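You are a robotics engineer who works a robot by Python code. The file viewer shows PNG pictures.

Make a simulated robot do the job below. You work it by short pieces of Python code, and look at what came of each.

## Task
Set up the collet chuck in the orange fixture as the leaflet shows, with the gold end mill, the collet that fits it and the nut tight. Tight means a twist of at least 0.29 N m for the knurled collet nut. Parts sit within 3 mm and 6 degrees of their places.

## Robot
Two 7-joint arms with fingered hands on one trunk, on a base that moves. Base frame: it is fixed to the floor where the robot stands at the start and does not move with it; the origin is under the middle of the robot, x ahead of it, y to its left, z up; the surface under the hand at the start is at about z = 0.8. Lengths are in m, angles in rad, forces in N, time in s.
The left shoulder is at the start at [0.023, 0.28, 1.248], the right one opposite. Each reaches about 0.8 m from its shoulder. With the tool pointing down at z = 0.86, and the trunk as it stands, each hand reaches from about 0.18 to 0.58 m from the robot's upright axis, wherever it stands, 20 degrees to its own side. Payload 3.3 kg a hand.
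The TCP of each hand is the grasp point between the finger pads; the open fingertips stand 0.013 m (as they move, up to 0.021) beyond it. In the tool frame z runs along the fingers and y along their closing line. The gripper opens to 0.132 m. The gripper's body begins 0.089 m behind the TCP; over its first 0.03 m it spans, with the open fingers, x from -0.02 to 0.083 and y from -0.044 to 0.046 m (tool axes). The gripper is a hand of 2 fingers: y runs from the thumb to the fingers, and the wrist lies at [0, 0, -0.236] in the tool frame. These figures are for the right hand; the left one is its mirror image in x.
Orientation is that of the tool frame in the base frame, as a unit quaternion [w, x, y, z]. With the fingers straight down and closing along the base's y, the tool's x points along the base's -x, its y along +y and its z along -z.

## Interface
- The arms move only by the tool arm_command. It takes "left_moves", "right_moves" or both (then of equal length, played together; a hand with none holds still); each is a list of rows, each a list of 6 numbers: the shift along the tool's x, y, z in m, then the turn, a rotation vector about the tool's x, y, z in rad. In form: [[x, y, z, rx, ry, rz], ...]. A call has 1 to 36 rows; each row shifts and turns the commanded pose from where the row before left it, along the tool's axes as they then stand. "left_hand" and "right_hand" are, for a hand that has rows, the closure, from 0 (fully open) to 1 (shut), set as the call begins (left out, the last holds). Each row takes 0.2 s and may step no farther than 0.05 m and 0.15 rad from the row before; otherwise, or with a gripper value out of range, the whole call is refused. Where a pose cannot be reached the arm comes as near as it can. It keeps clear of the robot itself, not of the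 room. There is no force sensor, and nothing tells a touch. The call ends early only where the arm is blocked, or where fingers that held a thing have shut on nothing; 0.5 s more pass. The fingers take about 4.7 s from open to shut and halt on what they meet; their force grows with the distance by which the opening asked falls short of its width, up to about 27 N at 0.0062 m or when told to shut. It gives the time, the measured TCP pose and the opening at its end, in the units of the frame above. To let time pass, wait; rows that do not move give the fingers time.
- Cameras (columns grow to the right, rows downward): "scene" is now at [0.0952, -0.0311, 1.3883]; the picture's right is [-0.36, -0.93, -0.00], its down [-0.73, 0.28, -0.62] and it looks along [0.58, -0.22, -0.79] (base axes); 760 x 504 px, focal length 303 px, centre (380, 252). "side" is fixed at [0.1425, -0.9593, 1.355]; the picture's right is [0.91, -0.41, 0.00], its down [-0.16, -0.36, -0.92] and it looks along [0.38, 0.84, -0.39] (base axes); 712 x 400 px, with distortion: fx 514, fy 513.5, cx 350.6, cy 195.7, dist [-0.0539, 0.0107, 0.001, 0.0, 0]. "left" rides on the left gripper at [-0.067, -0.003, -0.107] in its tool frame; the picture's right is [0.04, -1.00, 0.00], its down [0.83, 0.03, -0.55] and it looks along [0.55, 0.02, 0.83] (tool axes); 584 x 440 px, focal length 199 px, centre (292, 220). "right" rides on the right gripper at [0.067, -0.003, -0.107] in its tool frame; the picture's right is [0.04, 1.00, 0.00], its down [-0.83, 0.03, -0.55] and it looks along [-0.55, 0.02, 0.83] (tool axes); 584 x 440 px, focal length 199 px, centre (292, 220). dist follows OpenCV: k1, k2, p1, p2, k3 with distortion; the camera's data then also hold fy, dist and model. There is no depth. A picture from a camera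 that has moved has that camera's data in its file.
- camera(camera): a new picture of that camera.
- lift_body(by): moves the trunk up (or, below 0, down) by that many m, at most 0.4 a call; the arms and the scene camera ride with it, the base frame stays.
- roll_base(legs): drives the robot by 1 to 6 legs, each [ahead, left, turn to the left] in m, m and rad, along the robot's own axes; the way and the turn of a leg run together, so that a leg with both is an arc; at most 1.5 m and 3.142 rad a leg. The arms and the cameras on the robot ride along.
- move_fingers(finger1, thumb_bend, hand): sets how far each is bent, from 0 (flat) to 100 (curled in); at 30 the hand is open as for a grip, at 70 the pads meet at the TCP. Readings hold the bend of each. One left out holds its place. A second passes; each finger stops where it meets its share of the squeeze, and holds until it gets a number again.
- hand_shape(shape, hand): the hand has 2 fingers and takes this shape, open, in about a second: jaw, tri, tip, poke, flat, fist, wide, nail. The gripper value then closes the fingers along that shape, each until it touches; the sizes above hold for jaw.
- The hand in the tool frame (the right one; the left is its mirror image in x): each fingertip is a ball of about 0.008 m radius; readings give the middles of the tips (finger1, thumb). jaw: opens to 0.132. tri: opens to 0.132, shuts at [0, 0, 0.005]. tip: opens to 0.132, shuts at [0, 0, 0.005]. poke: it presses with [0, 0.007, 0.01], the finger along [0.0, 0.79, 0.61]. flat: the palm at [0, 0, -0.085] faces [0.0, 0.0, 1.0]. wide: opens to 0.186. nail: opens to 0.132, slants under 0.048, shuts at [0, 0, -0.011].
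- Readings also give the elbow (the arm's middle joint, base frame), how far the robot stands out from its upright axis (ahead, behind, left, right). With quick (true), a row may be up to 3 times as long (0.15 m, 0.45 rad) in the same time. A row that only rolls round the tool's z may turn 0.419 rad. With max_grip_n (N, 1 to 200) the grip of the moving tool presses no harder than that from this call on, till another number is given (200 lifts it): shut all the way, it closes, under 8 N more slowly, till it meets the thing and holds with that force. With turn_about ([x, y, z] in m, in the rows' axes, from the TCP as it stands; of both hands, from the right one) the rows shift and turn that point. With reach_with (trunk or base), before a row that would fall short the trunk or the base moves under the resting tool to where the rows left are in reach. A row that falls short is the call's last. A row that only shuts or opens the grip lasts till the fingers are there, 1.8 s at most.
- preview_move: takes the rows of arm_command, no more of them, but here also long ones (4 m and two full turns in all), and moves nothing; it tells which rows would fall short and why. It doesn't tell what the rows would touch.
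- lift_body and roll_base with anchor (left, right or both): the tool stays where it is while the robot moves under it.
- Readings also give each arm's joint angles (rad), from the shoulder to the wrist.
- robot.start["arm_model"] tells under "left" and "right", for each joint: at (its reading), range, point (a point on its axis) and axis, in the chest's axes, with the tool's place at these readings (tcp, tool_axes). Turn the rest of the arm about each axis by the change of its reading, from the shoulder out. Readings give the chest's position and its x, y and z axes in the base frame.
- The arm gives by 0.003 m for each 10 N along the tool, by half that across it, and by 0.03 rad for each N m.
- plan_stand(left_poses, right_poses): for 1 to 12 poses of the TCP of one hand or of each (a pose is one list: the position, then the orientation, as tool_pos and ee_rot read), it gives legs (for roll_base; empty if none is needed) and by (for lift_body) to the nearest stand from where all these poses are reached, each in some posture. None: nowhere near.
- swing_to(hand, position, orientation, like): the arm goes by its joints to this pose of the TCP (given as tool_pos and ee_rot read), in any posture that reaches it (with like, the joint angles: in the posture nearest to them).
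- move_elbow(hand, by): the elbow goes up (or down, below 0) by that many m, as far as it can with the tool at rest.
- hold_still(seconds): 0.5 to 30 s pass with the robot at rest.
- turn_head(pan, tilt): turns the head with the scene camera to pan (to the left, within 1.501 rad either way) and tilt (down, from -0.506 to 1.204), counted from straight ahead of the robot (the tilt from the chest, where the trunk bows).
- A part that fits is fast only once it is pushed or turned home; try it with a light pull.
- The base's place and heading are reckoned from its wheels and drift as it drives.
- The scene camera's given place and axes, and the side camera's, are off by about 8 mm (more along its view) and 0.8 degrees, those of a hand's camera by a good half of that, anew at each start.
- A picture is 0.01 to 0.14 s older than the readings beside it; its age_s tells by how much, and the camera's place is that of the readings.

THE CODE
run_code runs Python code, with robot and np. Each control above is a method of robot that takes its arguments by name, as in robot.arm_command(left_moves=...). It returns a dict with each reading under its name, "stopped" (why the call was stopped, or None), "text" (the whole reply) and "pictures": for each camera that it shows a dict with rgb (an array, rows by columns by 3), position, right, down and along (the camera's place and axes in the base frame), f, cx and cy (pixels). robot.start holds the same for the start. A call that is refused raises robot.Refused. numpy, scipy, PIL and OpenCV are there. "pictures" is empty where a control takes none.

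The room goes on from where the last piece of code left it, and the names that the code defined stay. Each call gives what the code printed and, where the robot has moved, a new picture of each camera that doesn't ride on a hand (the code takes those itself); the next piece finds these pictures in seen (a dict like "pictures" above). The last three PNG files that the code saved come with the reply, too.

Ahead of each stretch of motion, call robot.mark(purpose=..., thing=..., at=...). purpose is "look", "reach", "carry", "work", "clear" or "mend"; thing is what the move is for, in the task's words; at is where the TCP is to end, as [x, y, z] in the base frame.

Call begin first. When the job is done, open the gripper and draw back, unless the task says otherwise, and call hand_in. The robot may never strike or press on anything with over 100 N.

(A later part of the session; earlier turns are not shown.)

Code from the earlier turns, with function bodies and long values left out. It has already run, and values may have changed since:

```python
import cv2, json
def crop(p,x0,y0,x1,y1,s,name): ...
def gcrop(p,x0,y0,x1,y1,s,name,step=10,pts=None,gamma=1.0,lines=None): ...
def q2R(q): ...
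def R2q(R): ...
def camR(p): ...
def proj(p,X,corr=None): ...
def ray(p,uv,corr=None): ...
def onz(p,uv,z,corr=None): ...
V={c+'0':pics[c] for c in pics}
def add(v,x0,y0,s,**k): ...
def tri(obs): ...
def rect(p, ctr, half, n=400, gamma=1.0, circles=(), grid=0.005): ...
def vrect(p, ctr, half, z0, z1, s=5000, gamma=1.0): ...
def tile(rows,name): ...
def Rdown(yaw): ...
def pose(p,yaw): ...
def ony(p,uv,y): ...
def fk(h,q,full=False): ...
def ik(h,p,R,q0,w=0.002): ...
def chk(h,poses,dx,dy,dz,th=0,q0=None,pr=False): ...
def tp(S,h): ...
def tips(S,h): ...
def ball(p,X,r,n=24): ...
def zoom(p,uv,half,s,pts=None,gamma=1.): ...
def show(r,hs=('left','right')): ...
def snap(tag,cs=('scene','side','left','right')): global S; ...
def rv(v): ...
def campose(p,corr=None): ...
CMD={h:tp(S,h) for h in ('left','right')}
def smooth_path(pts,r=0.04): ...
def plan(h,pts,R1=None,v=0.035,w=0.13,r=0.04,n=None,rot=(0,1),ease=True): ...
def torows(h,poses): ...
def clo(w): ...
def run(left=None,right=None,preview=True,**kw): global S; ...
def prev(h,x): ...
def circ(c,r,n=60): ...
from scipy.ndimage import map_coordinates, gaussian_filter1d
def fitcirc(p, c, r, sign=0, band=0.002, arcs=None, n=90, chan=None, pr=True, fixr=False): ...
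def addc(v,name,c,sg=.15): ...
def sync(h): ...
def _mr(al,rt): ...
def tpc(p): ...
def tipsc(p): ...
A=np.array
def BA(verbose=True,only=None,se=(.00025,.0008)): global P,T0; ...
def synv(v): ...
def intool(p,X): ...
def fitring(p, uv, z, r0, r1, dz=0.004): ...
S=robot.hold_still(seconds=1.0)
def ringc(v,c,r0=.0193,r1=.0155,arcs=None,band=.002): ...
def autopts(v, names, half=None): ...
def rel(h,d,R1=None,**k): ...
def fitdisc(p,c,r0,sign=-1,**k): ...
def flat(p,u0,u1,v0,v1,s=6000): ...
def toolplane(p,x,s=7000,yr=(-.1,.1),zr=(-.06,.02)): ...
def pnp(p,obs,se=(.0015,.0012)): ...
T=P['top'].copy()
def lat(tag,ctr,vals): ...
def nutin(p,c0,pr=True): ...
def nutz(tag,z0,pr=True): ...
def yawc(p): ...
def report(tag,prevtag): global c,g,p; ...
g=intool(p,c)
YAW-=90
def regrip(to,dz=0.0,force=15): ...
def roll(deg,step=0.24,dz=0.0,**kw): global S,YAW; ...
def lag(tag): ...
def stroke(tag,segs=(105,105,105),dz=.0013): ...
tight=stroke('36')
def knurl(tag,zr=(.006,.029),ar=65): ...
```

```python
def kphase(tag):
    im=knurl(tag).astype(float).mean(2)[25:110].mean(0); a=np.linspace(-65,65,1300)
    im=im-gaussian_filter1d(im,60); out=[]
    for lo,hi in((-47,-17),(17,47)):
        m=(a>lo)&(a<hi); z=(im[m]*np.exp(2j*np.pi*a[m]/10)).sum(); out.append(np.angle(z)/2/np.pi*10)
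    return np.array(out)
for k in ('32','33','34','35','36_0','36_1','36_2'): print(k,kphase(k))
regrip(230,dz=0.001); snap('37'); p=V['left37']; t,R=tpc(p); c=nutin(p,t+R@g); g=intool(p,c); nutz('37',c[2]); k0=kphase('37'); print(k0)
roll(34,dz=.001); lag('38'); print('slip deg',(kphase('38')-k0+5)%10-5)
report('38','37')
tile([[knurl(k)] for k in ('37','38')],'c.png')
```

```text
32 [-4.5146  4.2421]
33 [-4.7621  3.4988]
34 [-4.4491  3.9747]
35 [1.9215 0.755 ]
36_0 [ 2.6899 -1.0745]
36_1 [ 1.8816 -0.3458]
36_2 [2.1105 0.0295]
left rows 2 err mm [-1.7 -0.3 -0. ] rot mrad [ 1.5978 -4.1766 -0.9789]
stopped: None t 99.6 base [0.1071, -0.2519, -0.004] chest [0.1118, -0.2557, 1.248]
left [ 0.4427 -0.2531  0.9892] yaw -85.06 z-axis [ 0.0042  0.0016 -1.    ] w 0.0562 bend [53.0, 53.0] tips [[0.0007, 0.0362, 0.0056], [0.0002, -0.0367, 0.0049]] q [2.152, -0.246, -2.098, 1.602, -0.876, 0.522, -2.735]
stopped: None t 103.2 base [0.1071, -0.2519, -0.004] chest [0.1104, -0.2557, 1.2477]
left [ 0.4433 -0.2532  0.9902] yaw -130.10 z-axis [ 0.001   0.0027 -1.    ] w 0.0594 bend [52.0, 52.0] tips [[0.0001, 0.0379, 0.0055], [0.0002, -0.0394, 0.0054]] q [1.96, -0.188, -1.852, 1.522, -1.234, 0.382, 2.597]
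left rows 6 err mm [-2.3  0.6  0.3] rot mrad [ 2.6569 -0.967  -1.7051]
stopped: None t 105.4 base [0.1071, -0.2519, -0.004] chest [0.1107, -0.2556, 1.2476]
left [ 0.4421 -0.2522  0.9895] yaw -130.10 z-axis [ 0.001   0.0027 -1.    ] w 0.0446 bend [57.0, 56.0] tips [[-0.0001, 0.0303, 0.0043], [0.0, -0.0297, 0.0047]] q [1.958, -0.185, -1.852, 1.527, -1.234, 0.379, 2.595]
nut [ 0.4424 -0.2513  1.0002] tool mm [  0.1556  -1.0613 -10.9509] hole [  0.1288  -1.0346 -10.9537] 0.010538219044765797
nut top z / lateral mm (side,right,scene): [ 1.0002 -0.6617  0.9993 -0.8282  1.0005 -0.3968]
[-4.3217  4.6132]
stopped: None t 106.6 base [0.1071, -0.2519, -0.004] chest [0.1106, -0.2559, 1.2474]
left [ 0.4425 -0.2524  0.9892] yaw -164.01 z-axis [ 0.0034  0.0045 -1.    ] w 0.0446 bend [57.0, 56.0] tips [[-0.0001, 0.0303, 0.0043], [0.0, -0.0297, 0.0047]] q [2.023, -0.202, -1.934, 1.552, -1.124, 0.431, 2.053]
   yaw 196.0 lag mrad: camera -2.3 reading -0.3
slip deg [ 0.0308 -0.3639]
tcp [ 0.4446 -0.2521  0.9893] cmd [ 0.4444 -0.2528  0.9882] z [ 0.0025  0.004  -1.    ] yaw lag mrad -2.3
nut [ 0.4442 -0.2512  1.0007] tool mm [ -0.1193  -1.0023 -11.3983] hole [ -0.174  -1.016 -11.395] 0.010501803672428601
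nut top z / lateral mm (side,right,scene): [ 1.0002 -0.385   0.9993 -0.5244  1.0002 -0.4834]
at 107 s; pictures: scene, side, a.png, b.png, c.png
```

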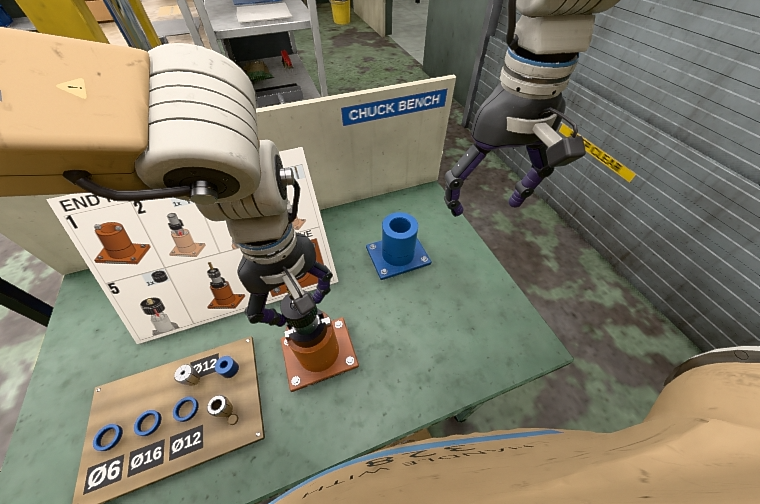

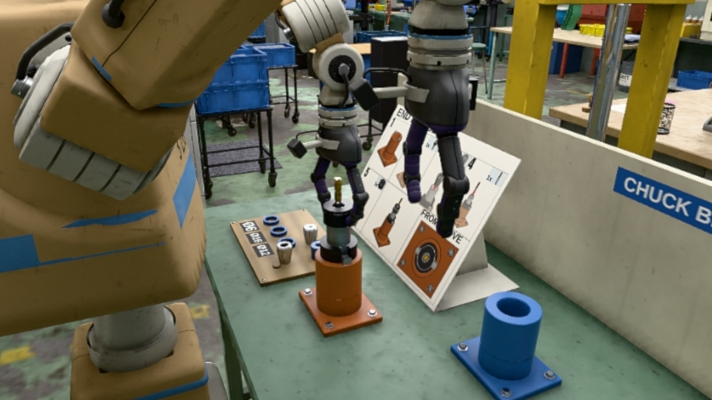

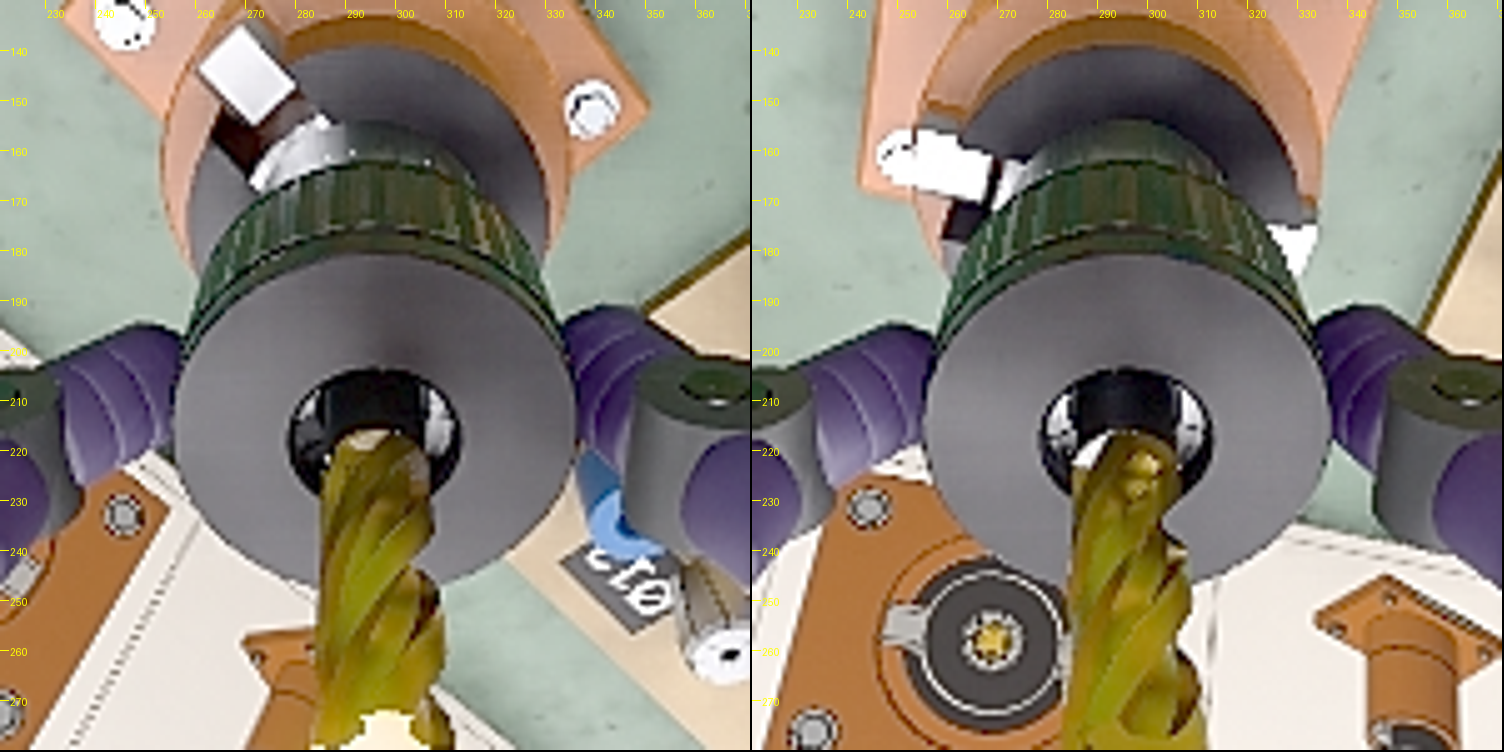

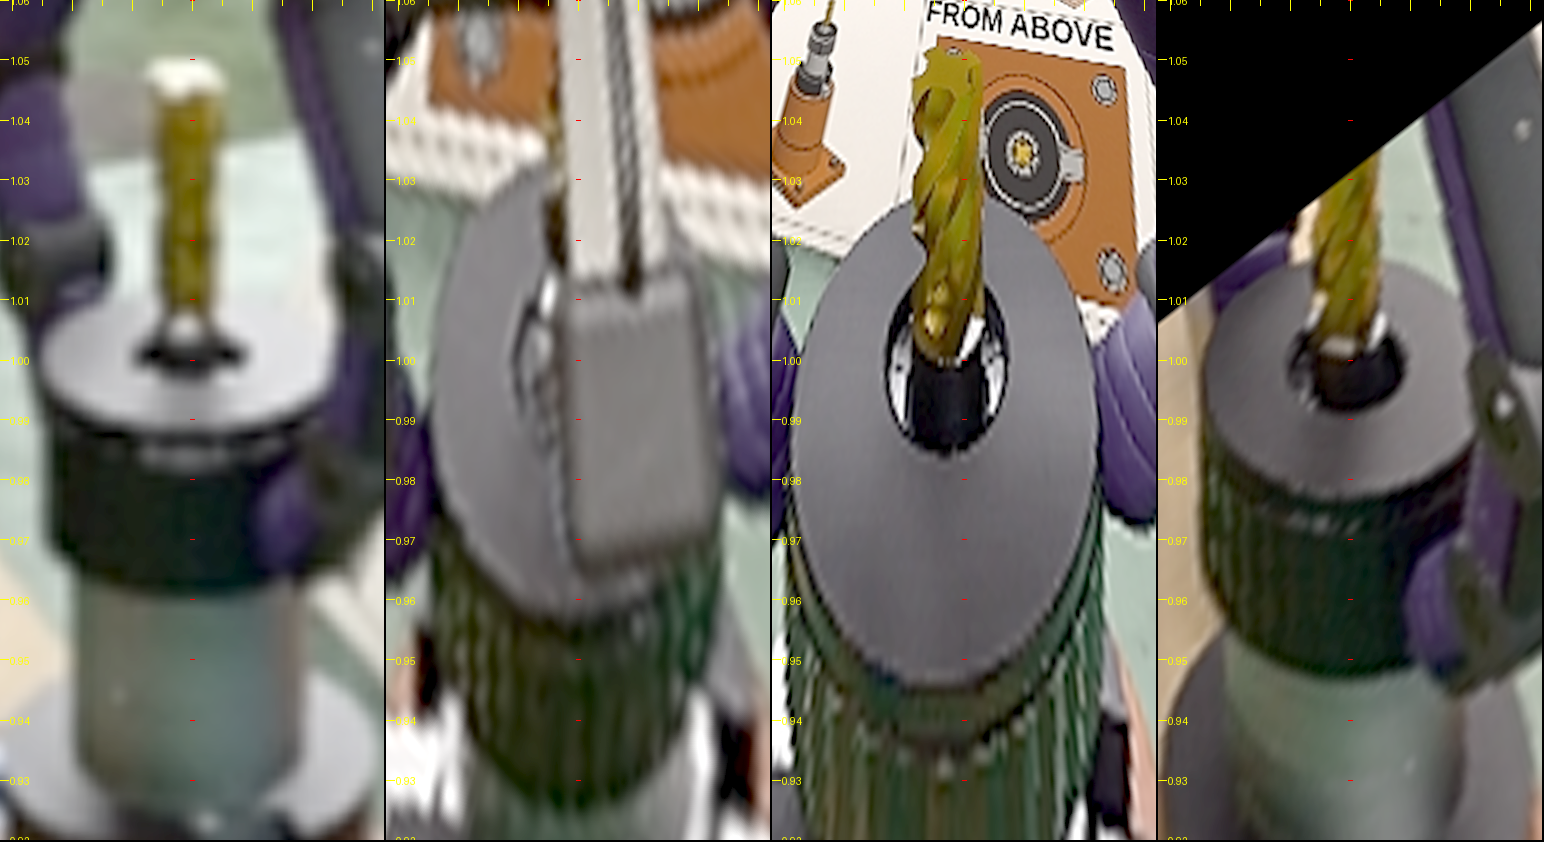

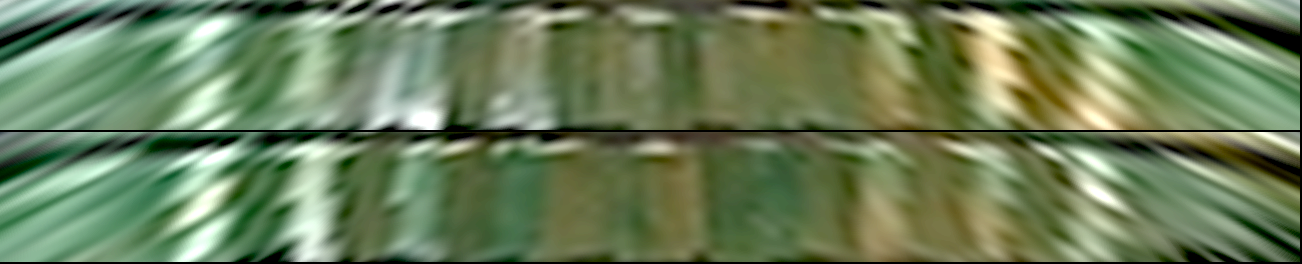

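```python
def stroke(tag,segs,k0):
    tags=[]
    for i,sg in enumerate(segs):
        roll(sg); tg=tag+'_%d'%i; tags.append(tg)
        l=lag(tg); sl=(kphase(tg)-k0+5)%10-5; print('   slip deg',sl)
        if l>8 or abs(sl.mean())>1.2 or abs(sl).min()>2 or S['stopped']: return True,tags
    return False,tags
tight,tags=stroke('39',(74,74,66,66),k0); print(tight)
report('39','38'); tile([[knurl(k)] for k in ['37']+tags],'c.png')
```

```text
stopped: None t 108.3 base [0.1071, -0.2519, -0.004] chest [0.1105, -0.257, 1.247]
left [ 0.4438 -0.2551  0.9891] yaw 121.69 z-axis [-0.0017  0.001  -1.    ] w 0.0447 bend [57.0, 56.0] tips [[-0.0001, 0.0303, 0.0043], [0.0, -0.0297, 0.0047]] q [2.14, -0.239, -2.086, 1.599, -0.897, 0.517, 0.86]
   yaw 122.0 lag mrad: camera -5.8 reading -5.4
   slip deg [ 0.7056 -1.4028]
stopped: None t 110.1 base [0.1071, -0.2519, -0.004] chest [0.11, -0.2569, 1.2468]
left [ 0.4434 -0.2553  0.9887] yaw 48.01 z-axis [-0.001  -0.0026 -1.    ] w 0.0447 bend [57.0, 56.0] tips [[-0.0001, 0.0303, 0.0043], [0.0, -0.0297, 0.0047]] q [2.161, -0.251, -2.117, 1.602, -0.848, 0.536, -0.407]
   yaw 48.0 lag mrad: camera -1.6 reading 0.1
   slip deg [ 0.5424 -0.5571]
stopped: None t 111.6 base [0.1071, -0.2519, -0.004] chest [0.1109, -0.2554, 1.2469]
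left [ 0.4419 -0.2536  0.9882] yaw -18.19 z-axis [ 0.004  -0.0006 -1.    ] w 0.0447 bend [57.0, 56.0] tips [[-0.0001, 0.0303, 0.0043], [0.0, -0.0297, 0.0047]] q [2.145, -0.241, -2.093, 1.604, -0.883, 0.515, -1.573]
   yaw -18.0 lag mrad: camera -4.7 reading -3.3
   slip deg [-1.4277  4.0142]
True
tcp [ 0.444  -0.2521  0.9878] cmd [ 0.4444 -0.2528  0.9882] z [ 0.0036 -0.0026 -1.    ] yaw lag mrad -4.7
nut [ 0.4445 -0.2534  1.0001] tool mm [ -0.8904  -1.0885 -12.2347] hole [ 1.3105 -1.0525 -9.5491] 0.010666037479244442
nut top z / lateral mm (side,right,scene): [ 0.9992 -0.2844  0.9985 -0.6146  0.9992 -0.6173]
at 112 s; pictures: scene, side, a.png, b.png, c.png
```

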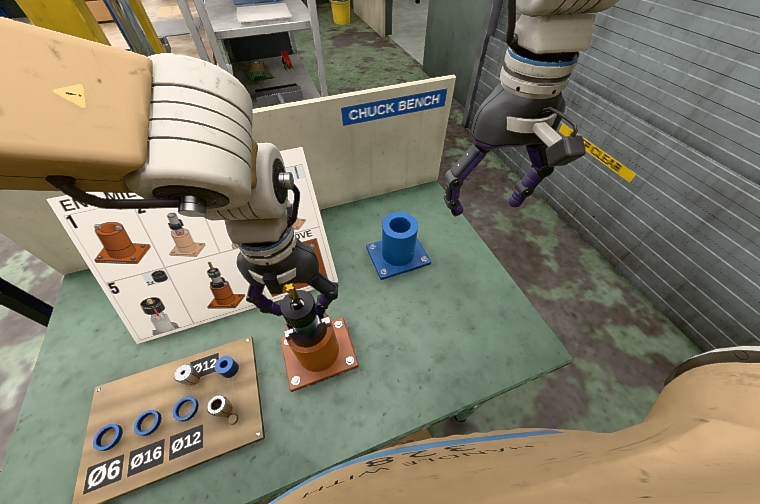

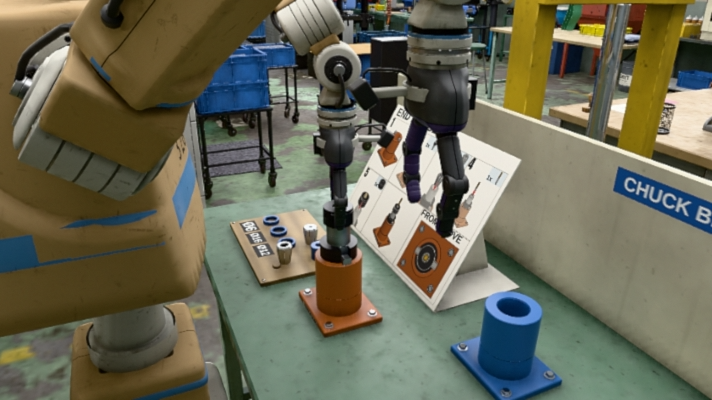

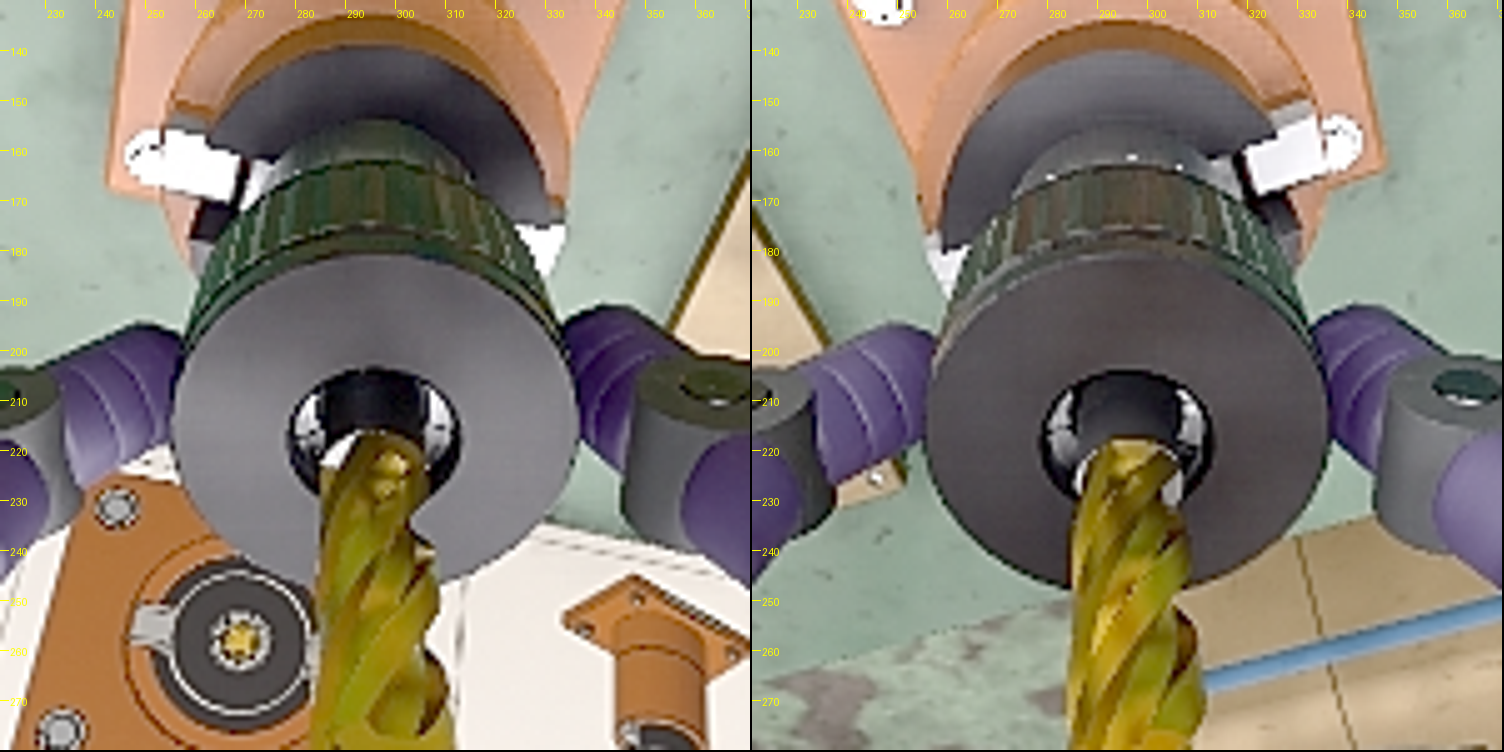

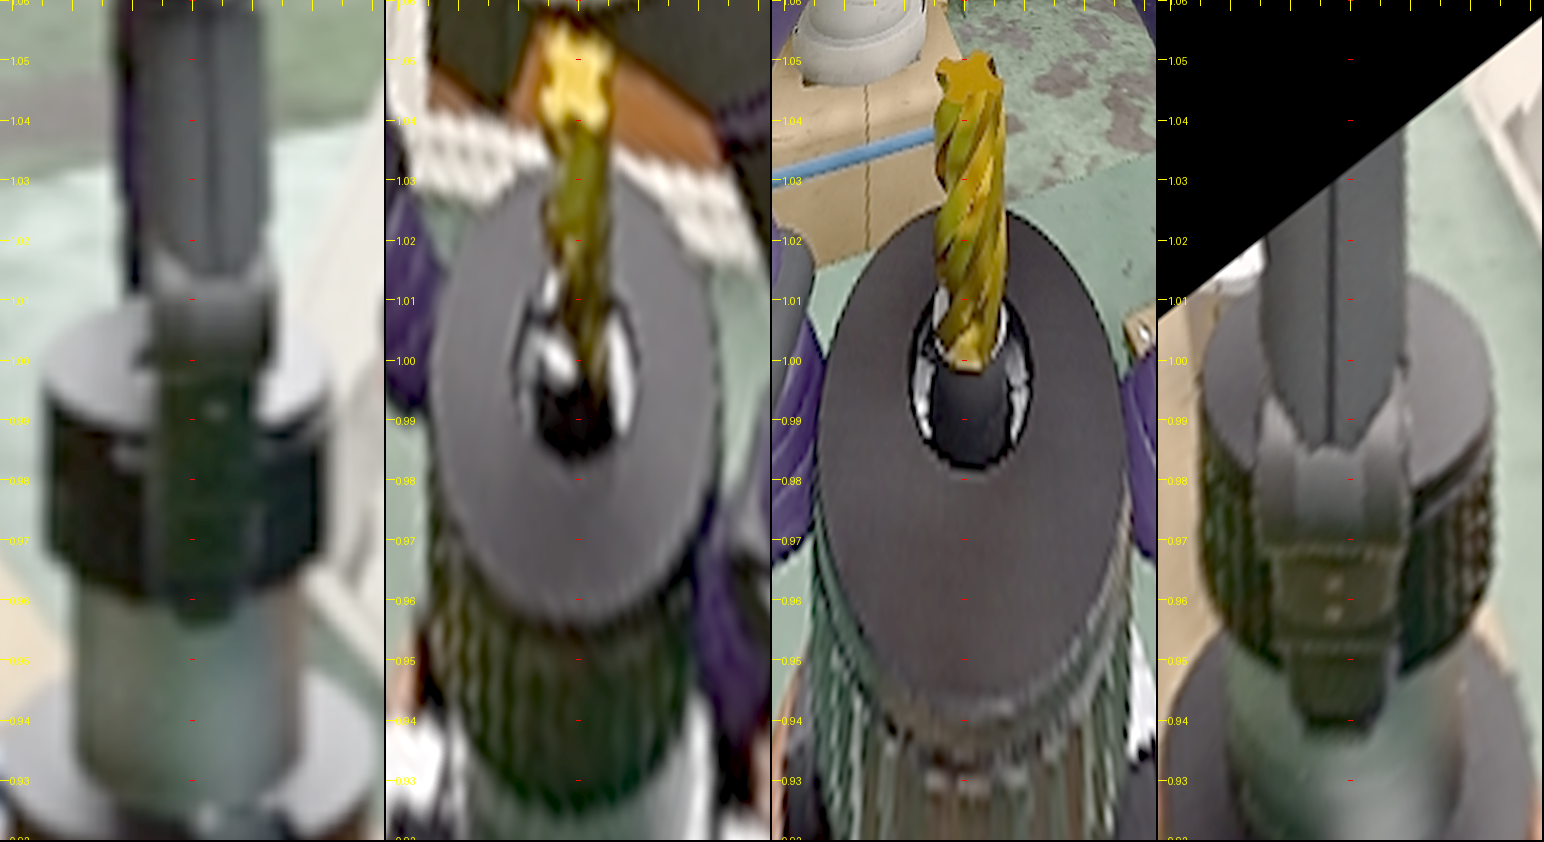

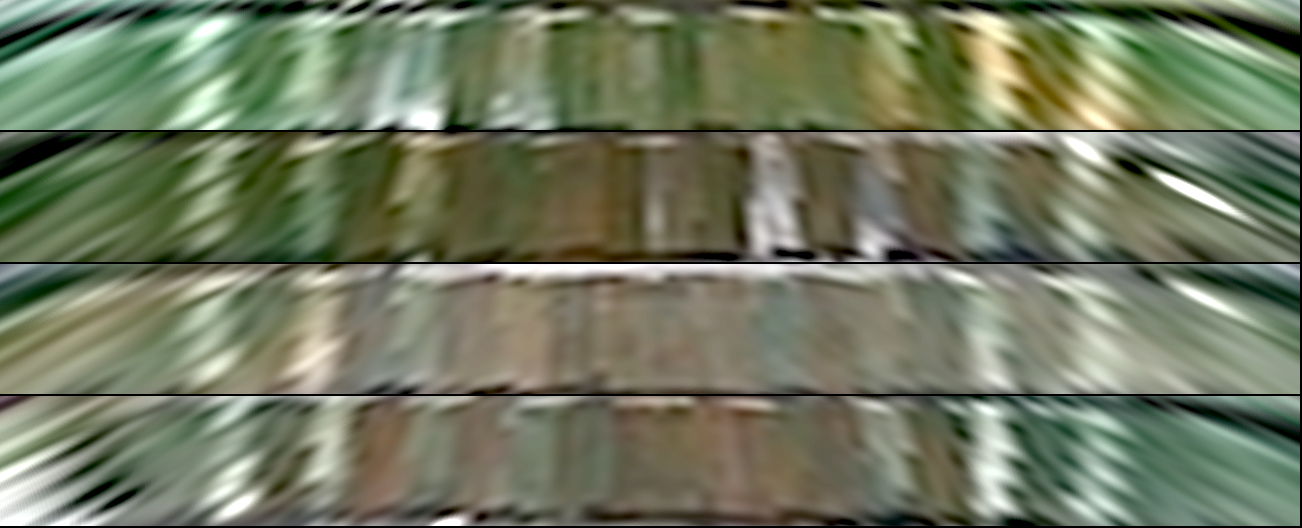

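```python
GK=A([-0.0001,-0.001,-0.0114]); g=GK.copy()
def knurl(tag,zr=(.006,.029),ar=65):
    q=V['left'+tag]; t,R=tpc(q); cc=t+R@GK
    a=np.radians(np.linspace(-ar,ar,1300)); z=np.linspace(zr[0],zr[1],130)
    X=cc+(-np.cos(a)[None,:,None]*R[:,0]-np.sin(a)[None,:,None]*R[:,1])*.0243+z[:,None,None]*R[:,2]
    uv=proj(q,X.reshape(-1,3)).reshape(len(z),len(a),2).astype(np.float32)-.5
    im=cv2.remap(q['rgb'],uv[...,0],uv[...,1],cv2.INTER_CUBIC).astype(float)
    return np.clip(255*(im/np.percentile(im,99.5))**.7,0,255).astype(np.uint8)
PER=12.
def kphase(tag):
    im=knurl(tag).astype(float).mean(2)[35:100].mean(0); a=np.linspace(-65,65,1300)
    im=im-gaussian_filter1d(im,60); out=[]
    for lo,hi in((-51,-17),(17,51)):
        m=(a>lo)&(a<hi); z=(im[m]*np.hanning(m.sum())**.5*np.exp(2j*np.pi*a[m]/11.25)).sum(); out.append(np.angle(z)/2/np.pi*11.25)
    return np.array(out)
def slip(tag,k0): return (kphase(tag)-k0+5.625)%11.25-5.625
k0=kphase('37')
for k in ['38']+tags: print(k,slip(k,k0))
roll(66,dz=.0004); lag('40'); print(slip('40',k0))
report('40','39'); tile([[knurl(k)] for k in ['37']+tags+['40']],'c.png')
```

```text
38 [-0.4007 -0.3732]
39_0 [-0.2662 -1.5547]
39_1 [-0.5368 -1.9402]
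39_2 [-0.0502 -1.2985]
stopped: None t 113.2 base [0.1071, -0.2519, -0.004] chest [0.1112, -0.255, 1.2466]
left [ 0.4423 -0.2532  0.9879] yaw -83.84 z-axis [-0.003   0.0027 -1.    ] w 0.0446 bend [57.0, 56.0] tips [[-0.0001, 0.0303, 0.0043], [0.0, -0.031, 0.0046]] q [2.136, -0.243, -2.086, 1.592, -0.902, 0.52, -2.735]
   yaw -84.0 lag mrad: camera 1.7 reading 2.8
[ 0.6403 -0.5863]
tcp [ 0.4441 -0.2517  0.9871] cmd [ 0.4444 -0.2528  0.9878] z [-0.0027  0.0029 -1.    ] yaw lag mrad 1.7
nut [ 0.4429 -0.2517  0.9985] tool mm [  0.148   -1.2608 -11.4202] hole [  0.1065  -1.2871 -11.4226] 0.010511205250994136
nut top z / lateral mm (side,right,scene): [ 0.999  -0.5443  0.998  -0.7046  0.999  -0.6744]
at 113 s; pictures: scene, side, a.png, b.png, c.png
```

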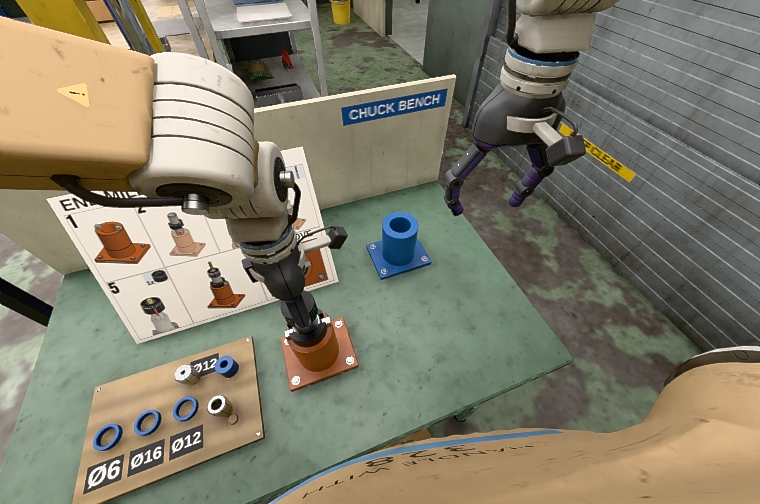

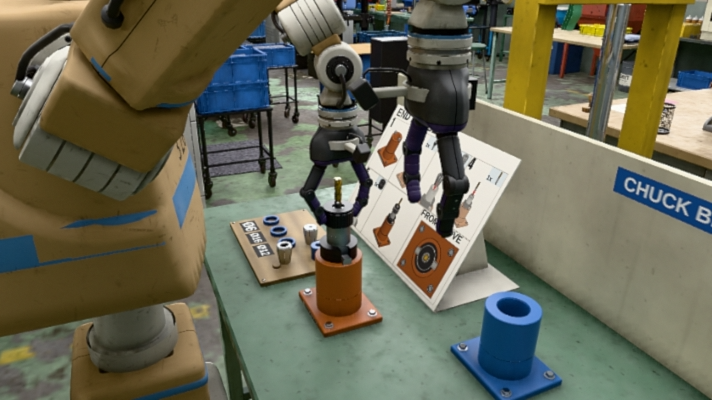

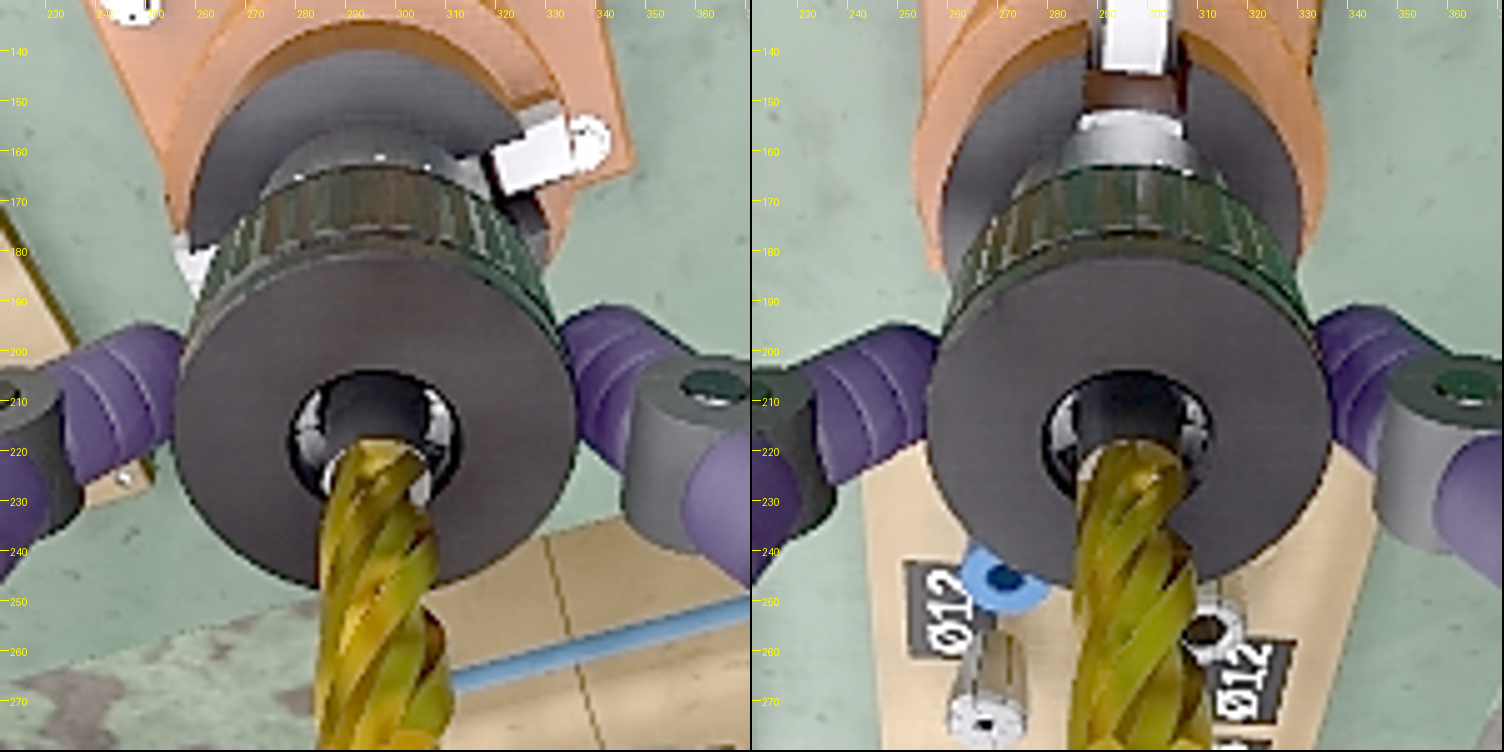

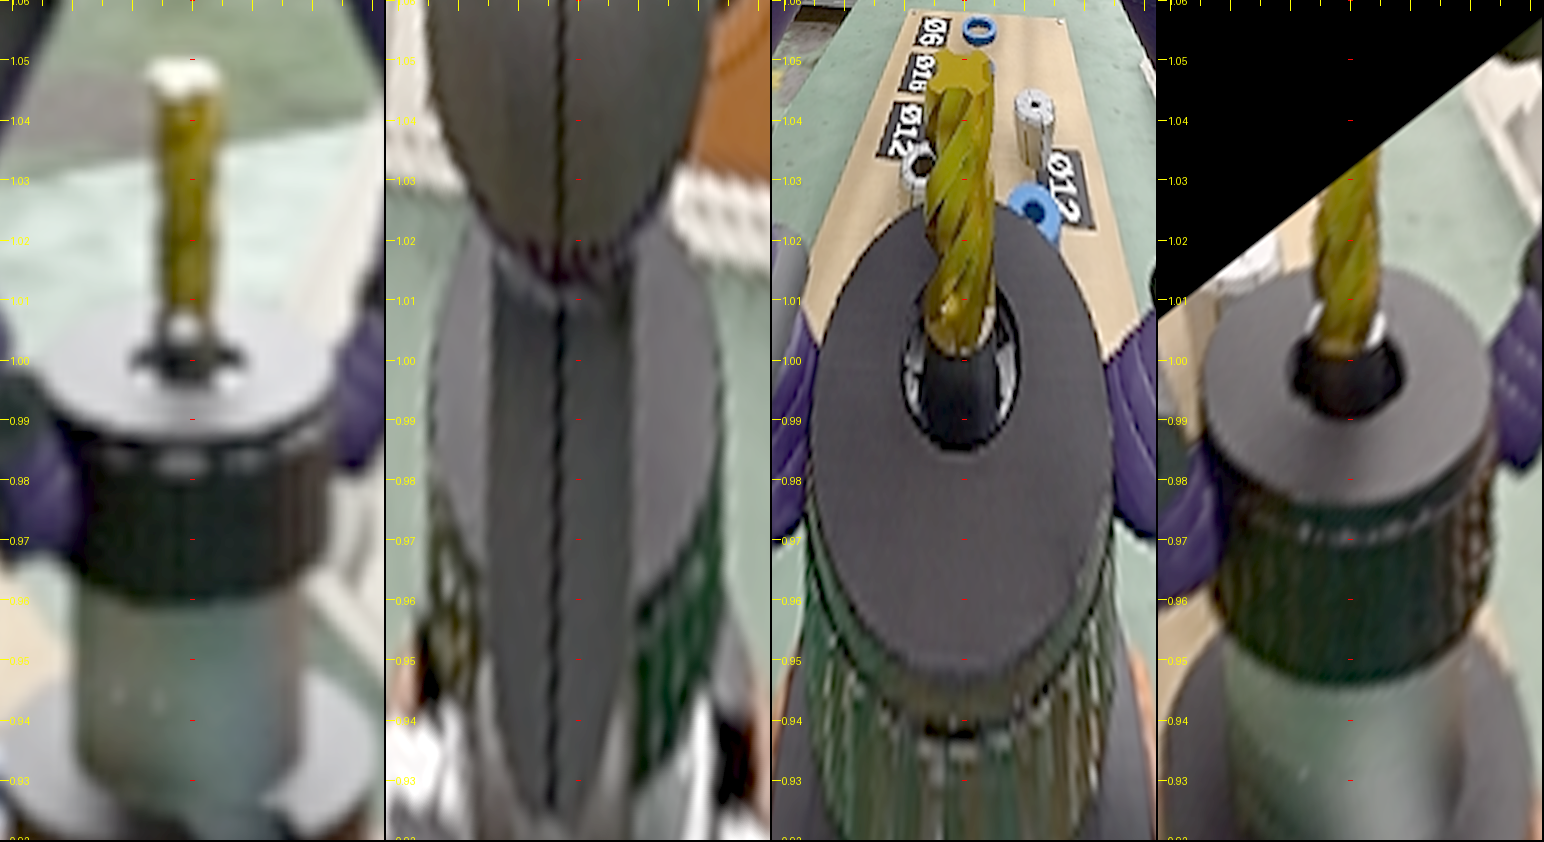

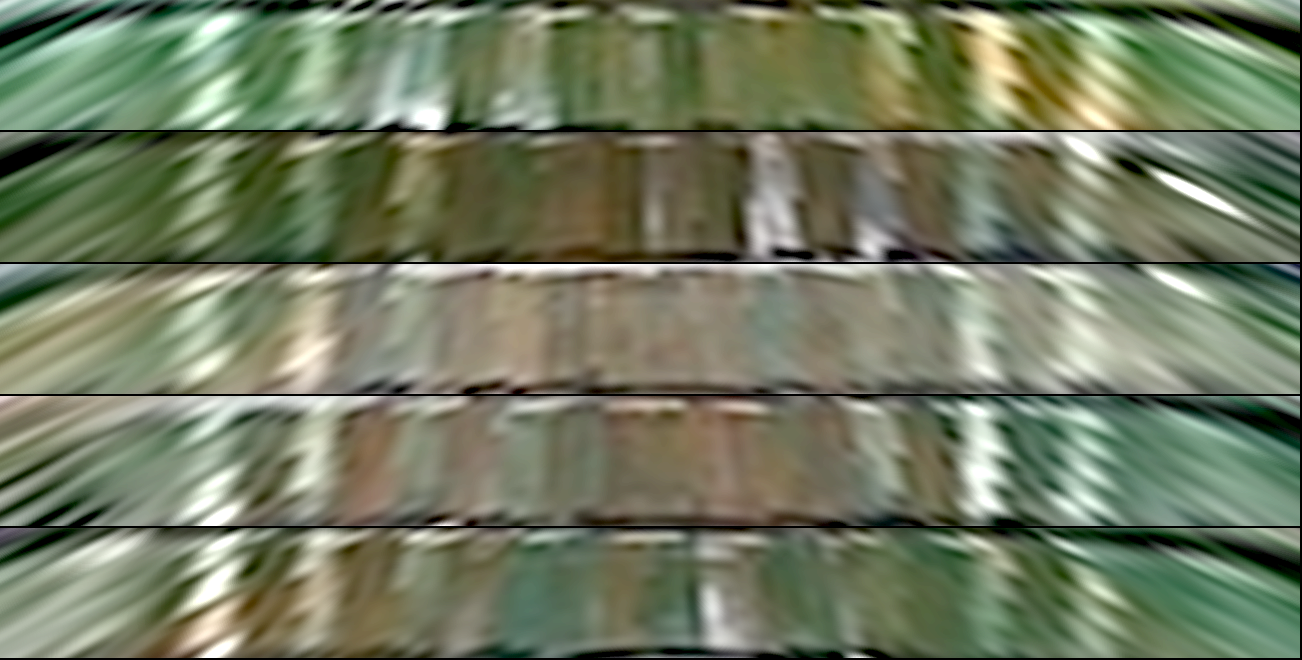

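```python
def stroke(tag,segs,k0,dz=.0012):
    tags=[]
    for i,sg in enumerate(segs):
        roll(sg,dz=dz if i==0 else 0.); tg=tag+'_%d'%i; tags.append(tg)
        l=lag(tg); sl=slip(tg,k0); print('   slip deg',sl)
        if l>7 or abs(sl).min()>1.6 or S['stopped']: return True,tags
    return False,tags
regrip(230,dz=0.0005); snap('41'); k0=kphase('41')
tight,tags=stroke('42',(73,84,73,84),k0); print(tight)
g=GK.copy(); report('42','41'); tile([[knurl(k)] for k in ['41']+tags],'c.png')
```

```text
left rows 2 err mm [-2.1 -1.4  1.2] rot mrad [ 0.2959 -5.646   1.3378]
stopped: None t 114.3 base [0.1071, -0.2519, -0.004] chest [0.1114, -0.2552, 1.2466]
left [ 0.4423 -0.2542  0.9895] yaw -83.92 z-axis [ 0.0056  0.0003 -1.    ] w 0.0596 bend [52.0, 52.0] tips [[-0.0004, 0.0381, 0.0047], [0.0003, -0.0395, 0.0054]] q [2.14, -0.243, -2.084, 1.599, -0.899, 0.513, -2.728]
stopped: None t 117.9 base [0.1071, -0.2519, -0.004] chest [0.1106, -0.2559, 1.2468]
left [ 0.4428 -0.2538  0.9895] yaw -130.10 z-axis [-0.0035  0.0028 -1.    ] w 0.0596 bend [52.0, 52.0] tips [[-0.0004, 0.0381, 0.0047], [0.0003, -0.0395, 0.0054]] q [1.962, -0.192, -1.857, 1.517, -1.232, 0.386, 2.594]
left rows 6 err mm [-0.5 -0.1  0.6] rot mrad [ 3.6252  1.6905 -7.9887]
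stopped: None t 120.1 base [0.1071, -0.2519, -0.004] chest [0.1103, -0.2557, 1.2468]
left [ 0.4439 -0.2529  0.9889] yaw -130.46 z-axis [-0.0017  0.0036 -1.    ] w 0.0423 bend [57.0, 57.0] tips [[0.0, 0.029, 0.006], [-0.0004, -0.0301, 0.005]] q [1.96, -0.192, -1.857, 1.518, -1.232, 0.386, 2.59]
stopped: None t 121.9 base [0.1071, -0.2519, -0.004] chest [0.1107, -0.2563, 1.2471]
left [ 0.4437 -0.2531  0.9885] yaw 156.57 z-axis [ 0.0004  0.002  -1.    ] w 0.042 bend [57.0, 57.0] tips [[0.0, 0.029, 0.006], [-0.0004, -0.0283, 0.0051]] q [2.096, -0.225, -2.035, 1.583, -0.977, 0.487, 1.433]
   yaw 157.0 lag mrad: camera -7.8 reading -7.5
   slip deg [-3.1413 -3.4465]
True
tcp [ 0.4425 -0.2526  0.9881] cmd [ 0.4444 -0.2528  0.9871] z [ 0.0027  0.0017 -1.    ] yaw lag mrad -7.8
nut [ 0.443  -0.2519  0.999 ] tool mm [  0.183   -0.9231 -10.8531] hole [ -0.0349  -0.9043 -10.8552] 0.010477421562494107
nut top z / lateral mm (side,right,scene): [ 0.9988 -0.5185  0.9978 -0.7723  0.9983 -0.7625]
at 122 s; pictures: scene, side, a.png, b.png, c.png
```

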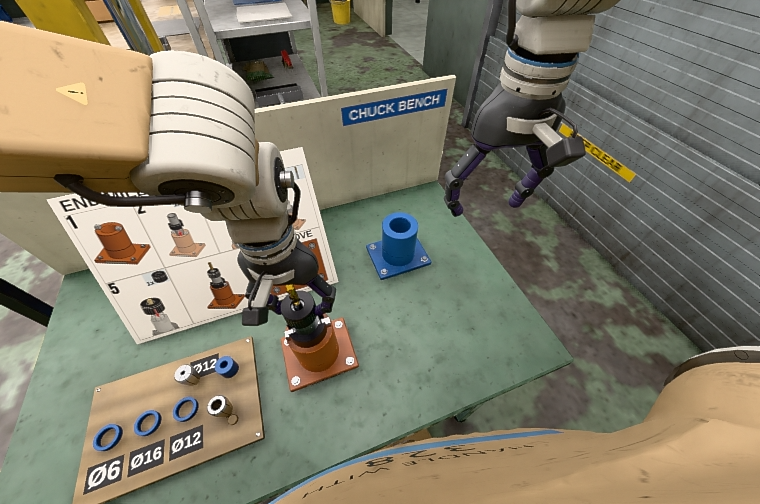

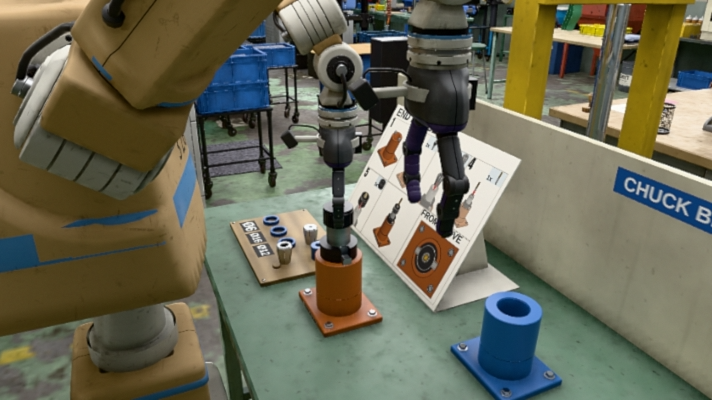

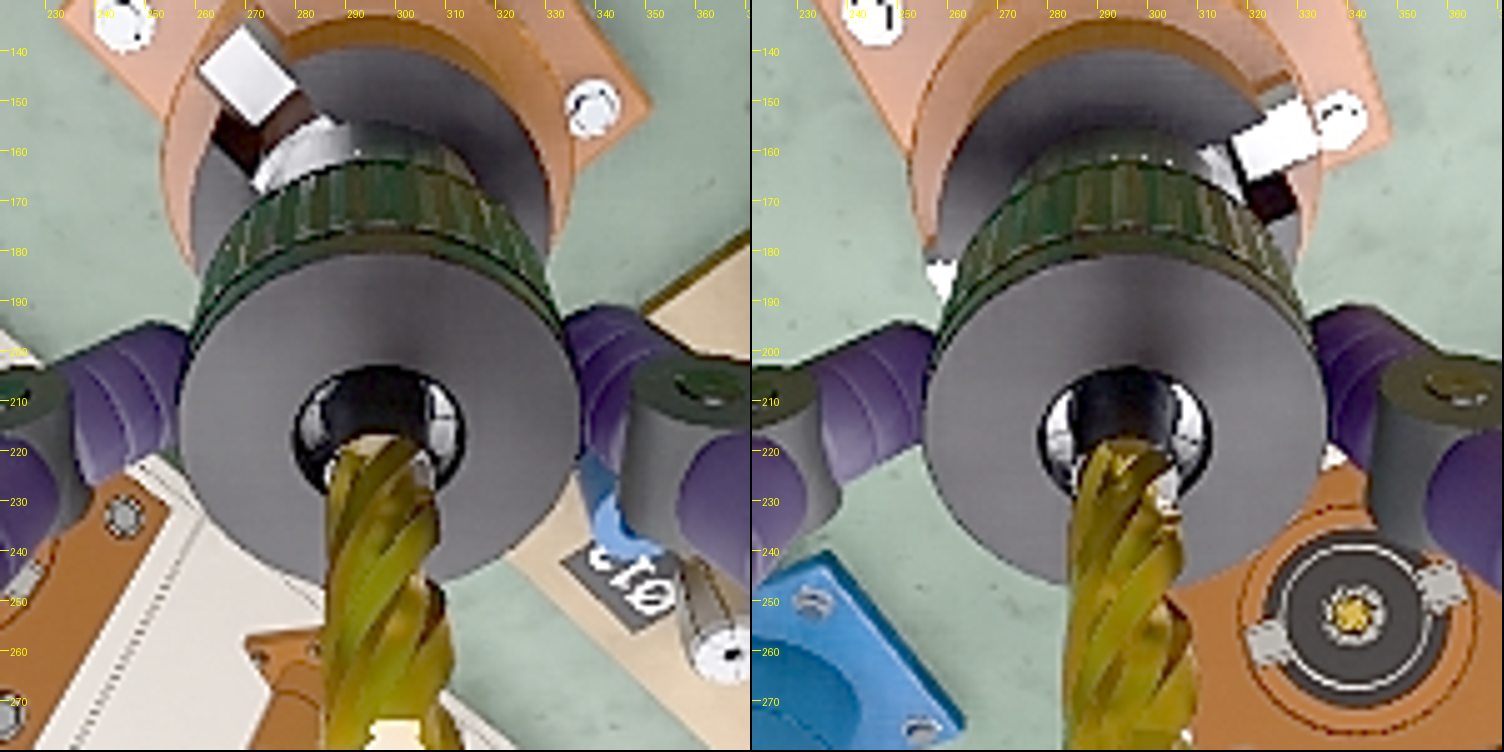

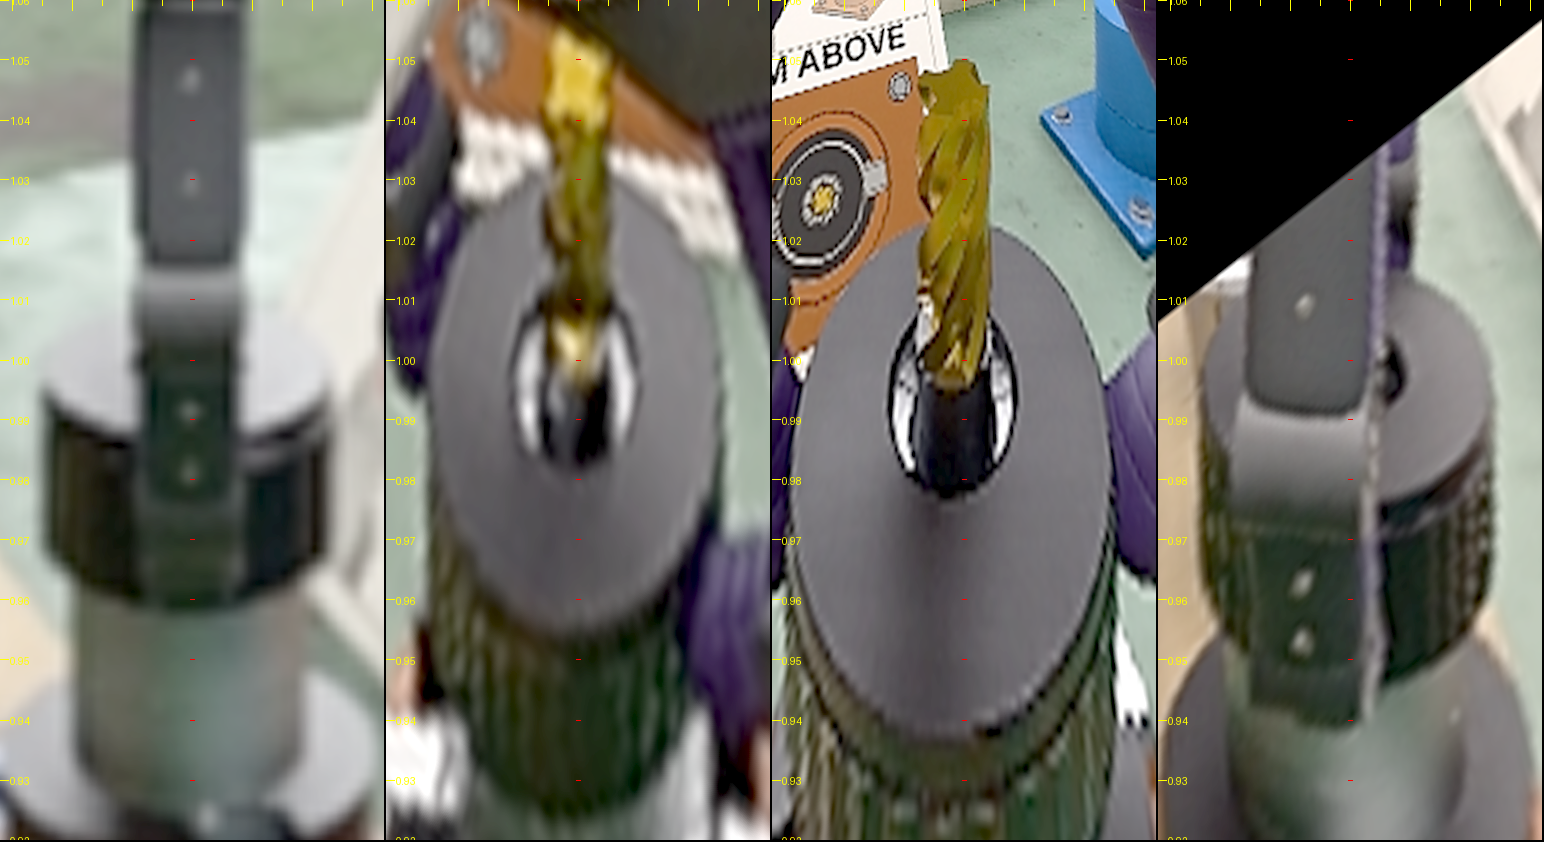

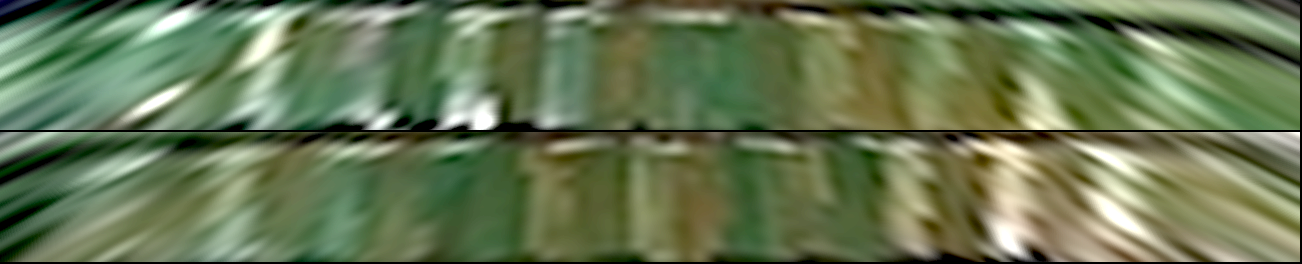

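```python
k0=kphase('42')
tight,tags=stroke('43',(84,73,84),k0,dz=0.); print(tight)
g=GK.copy(); report('43','42'); tile([[knurl(k)] for k in ['42']+tags],'c.png')
```

```text
stopped: None t 123.8 base [0.1071, -0.2519, -0.004] chest [0.1106, -0.2564, 1.2468]
left [ 0.4434 -0.2535  0.9888] yaw 72.85 z-axis [-0.0012  0.0016 -1.    ] w 0.042 bend [57.0, 57.0] tips [[0.0, 0.029, 0.006], [0.0001, -0.0296, 0.0056]] q [2.133, -0.239, -2.082, 1.597, -0.902, 0.513, 0.005]
   yaw 73.0 lag mrad: camera -3.8 reading -2.7
   slip deg [1.465  0.9969]
stopped: None t 125.5 base [0.1071, -0.2519, -0.004] chest [0.1102, -0.2554, 1.247]
left [ 0.443  -0.2531  0.9888] yaw -0.34 z-axis [ 0.002 -0.002 -1.   ] w 0.042 bend [57.0, 57.0] tips [[0.0, 0.029, 0.006], [0.0001, -0.0296, 0.0056]] q [2.135, -0.237, -2.082, 1.602, -0.899, 0.508, -1.269]
   yaw 0.0 lag mrad: camera -7.3 reading -6.0
   slip deg [0.9748 0.4265]
stopped: None t 127.6 base [0.1071, -0.2519, -0.004] chest [0.1103, -0.2554, 1.2473]
left [ 0.4427 -0.2523  0.9873] yaw -84.41 z-axis [-0.0056 -0.0003 -1.    ] w 0.042 bend [57.0, 57.0] tips [[0.0, 0.029, 0.006], [0.0001, -0.0296, 0.0056]] q [2.136, -0.239, -2.091, 1.597, -0.892, 0.518, -2.74]
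   yaw -84.0 lag mrad: camera -7.7 reading -7.1
   slip deg [2.1988 2.305 ]
True
tcp [ 0.4439 -0.2529  0.9874] cmd [ 0.4444 -0.2528  0.9871] z [-0.0025 -0.0004 -1.    ] yaw lag mrad -7.7
nut [ 0.4426 -0.2533  0.998 ] tool mm [ -0.2126  -1.3236 -10.6174] hole [ -0.2659  -1.3919 -10.622 ] 0.010475788164823197
nut top z / lateral mm (side,right,scene): [ 0.9975 -0.813   0.9966 -0.9495  0.998  -0.2526]
at 128 s; pictures: scene, side, a.png, b.png, c.png
```

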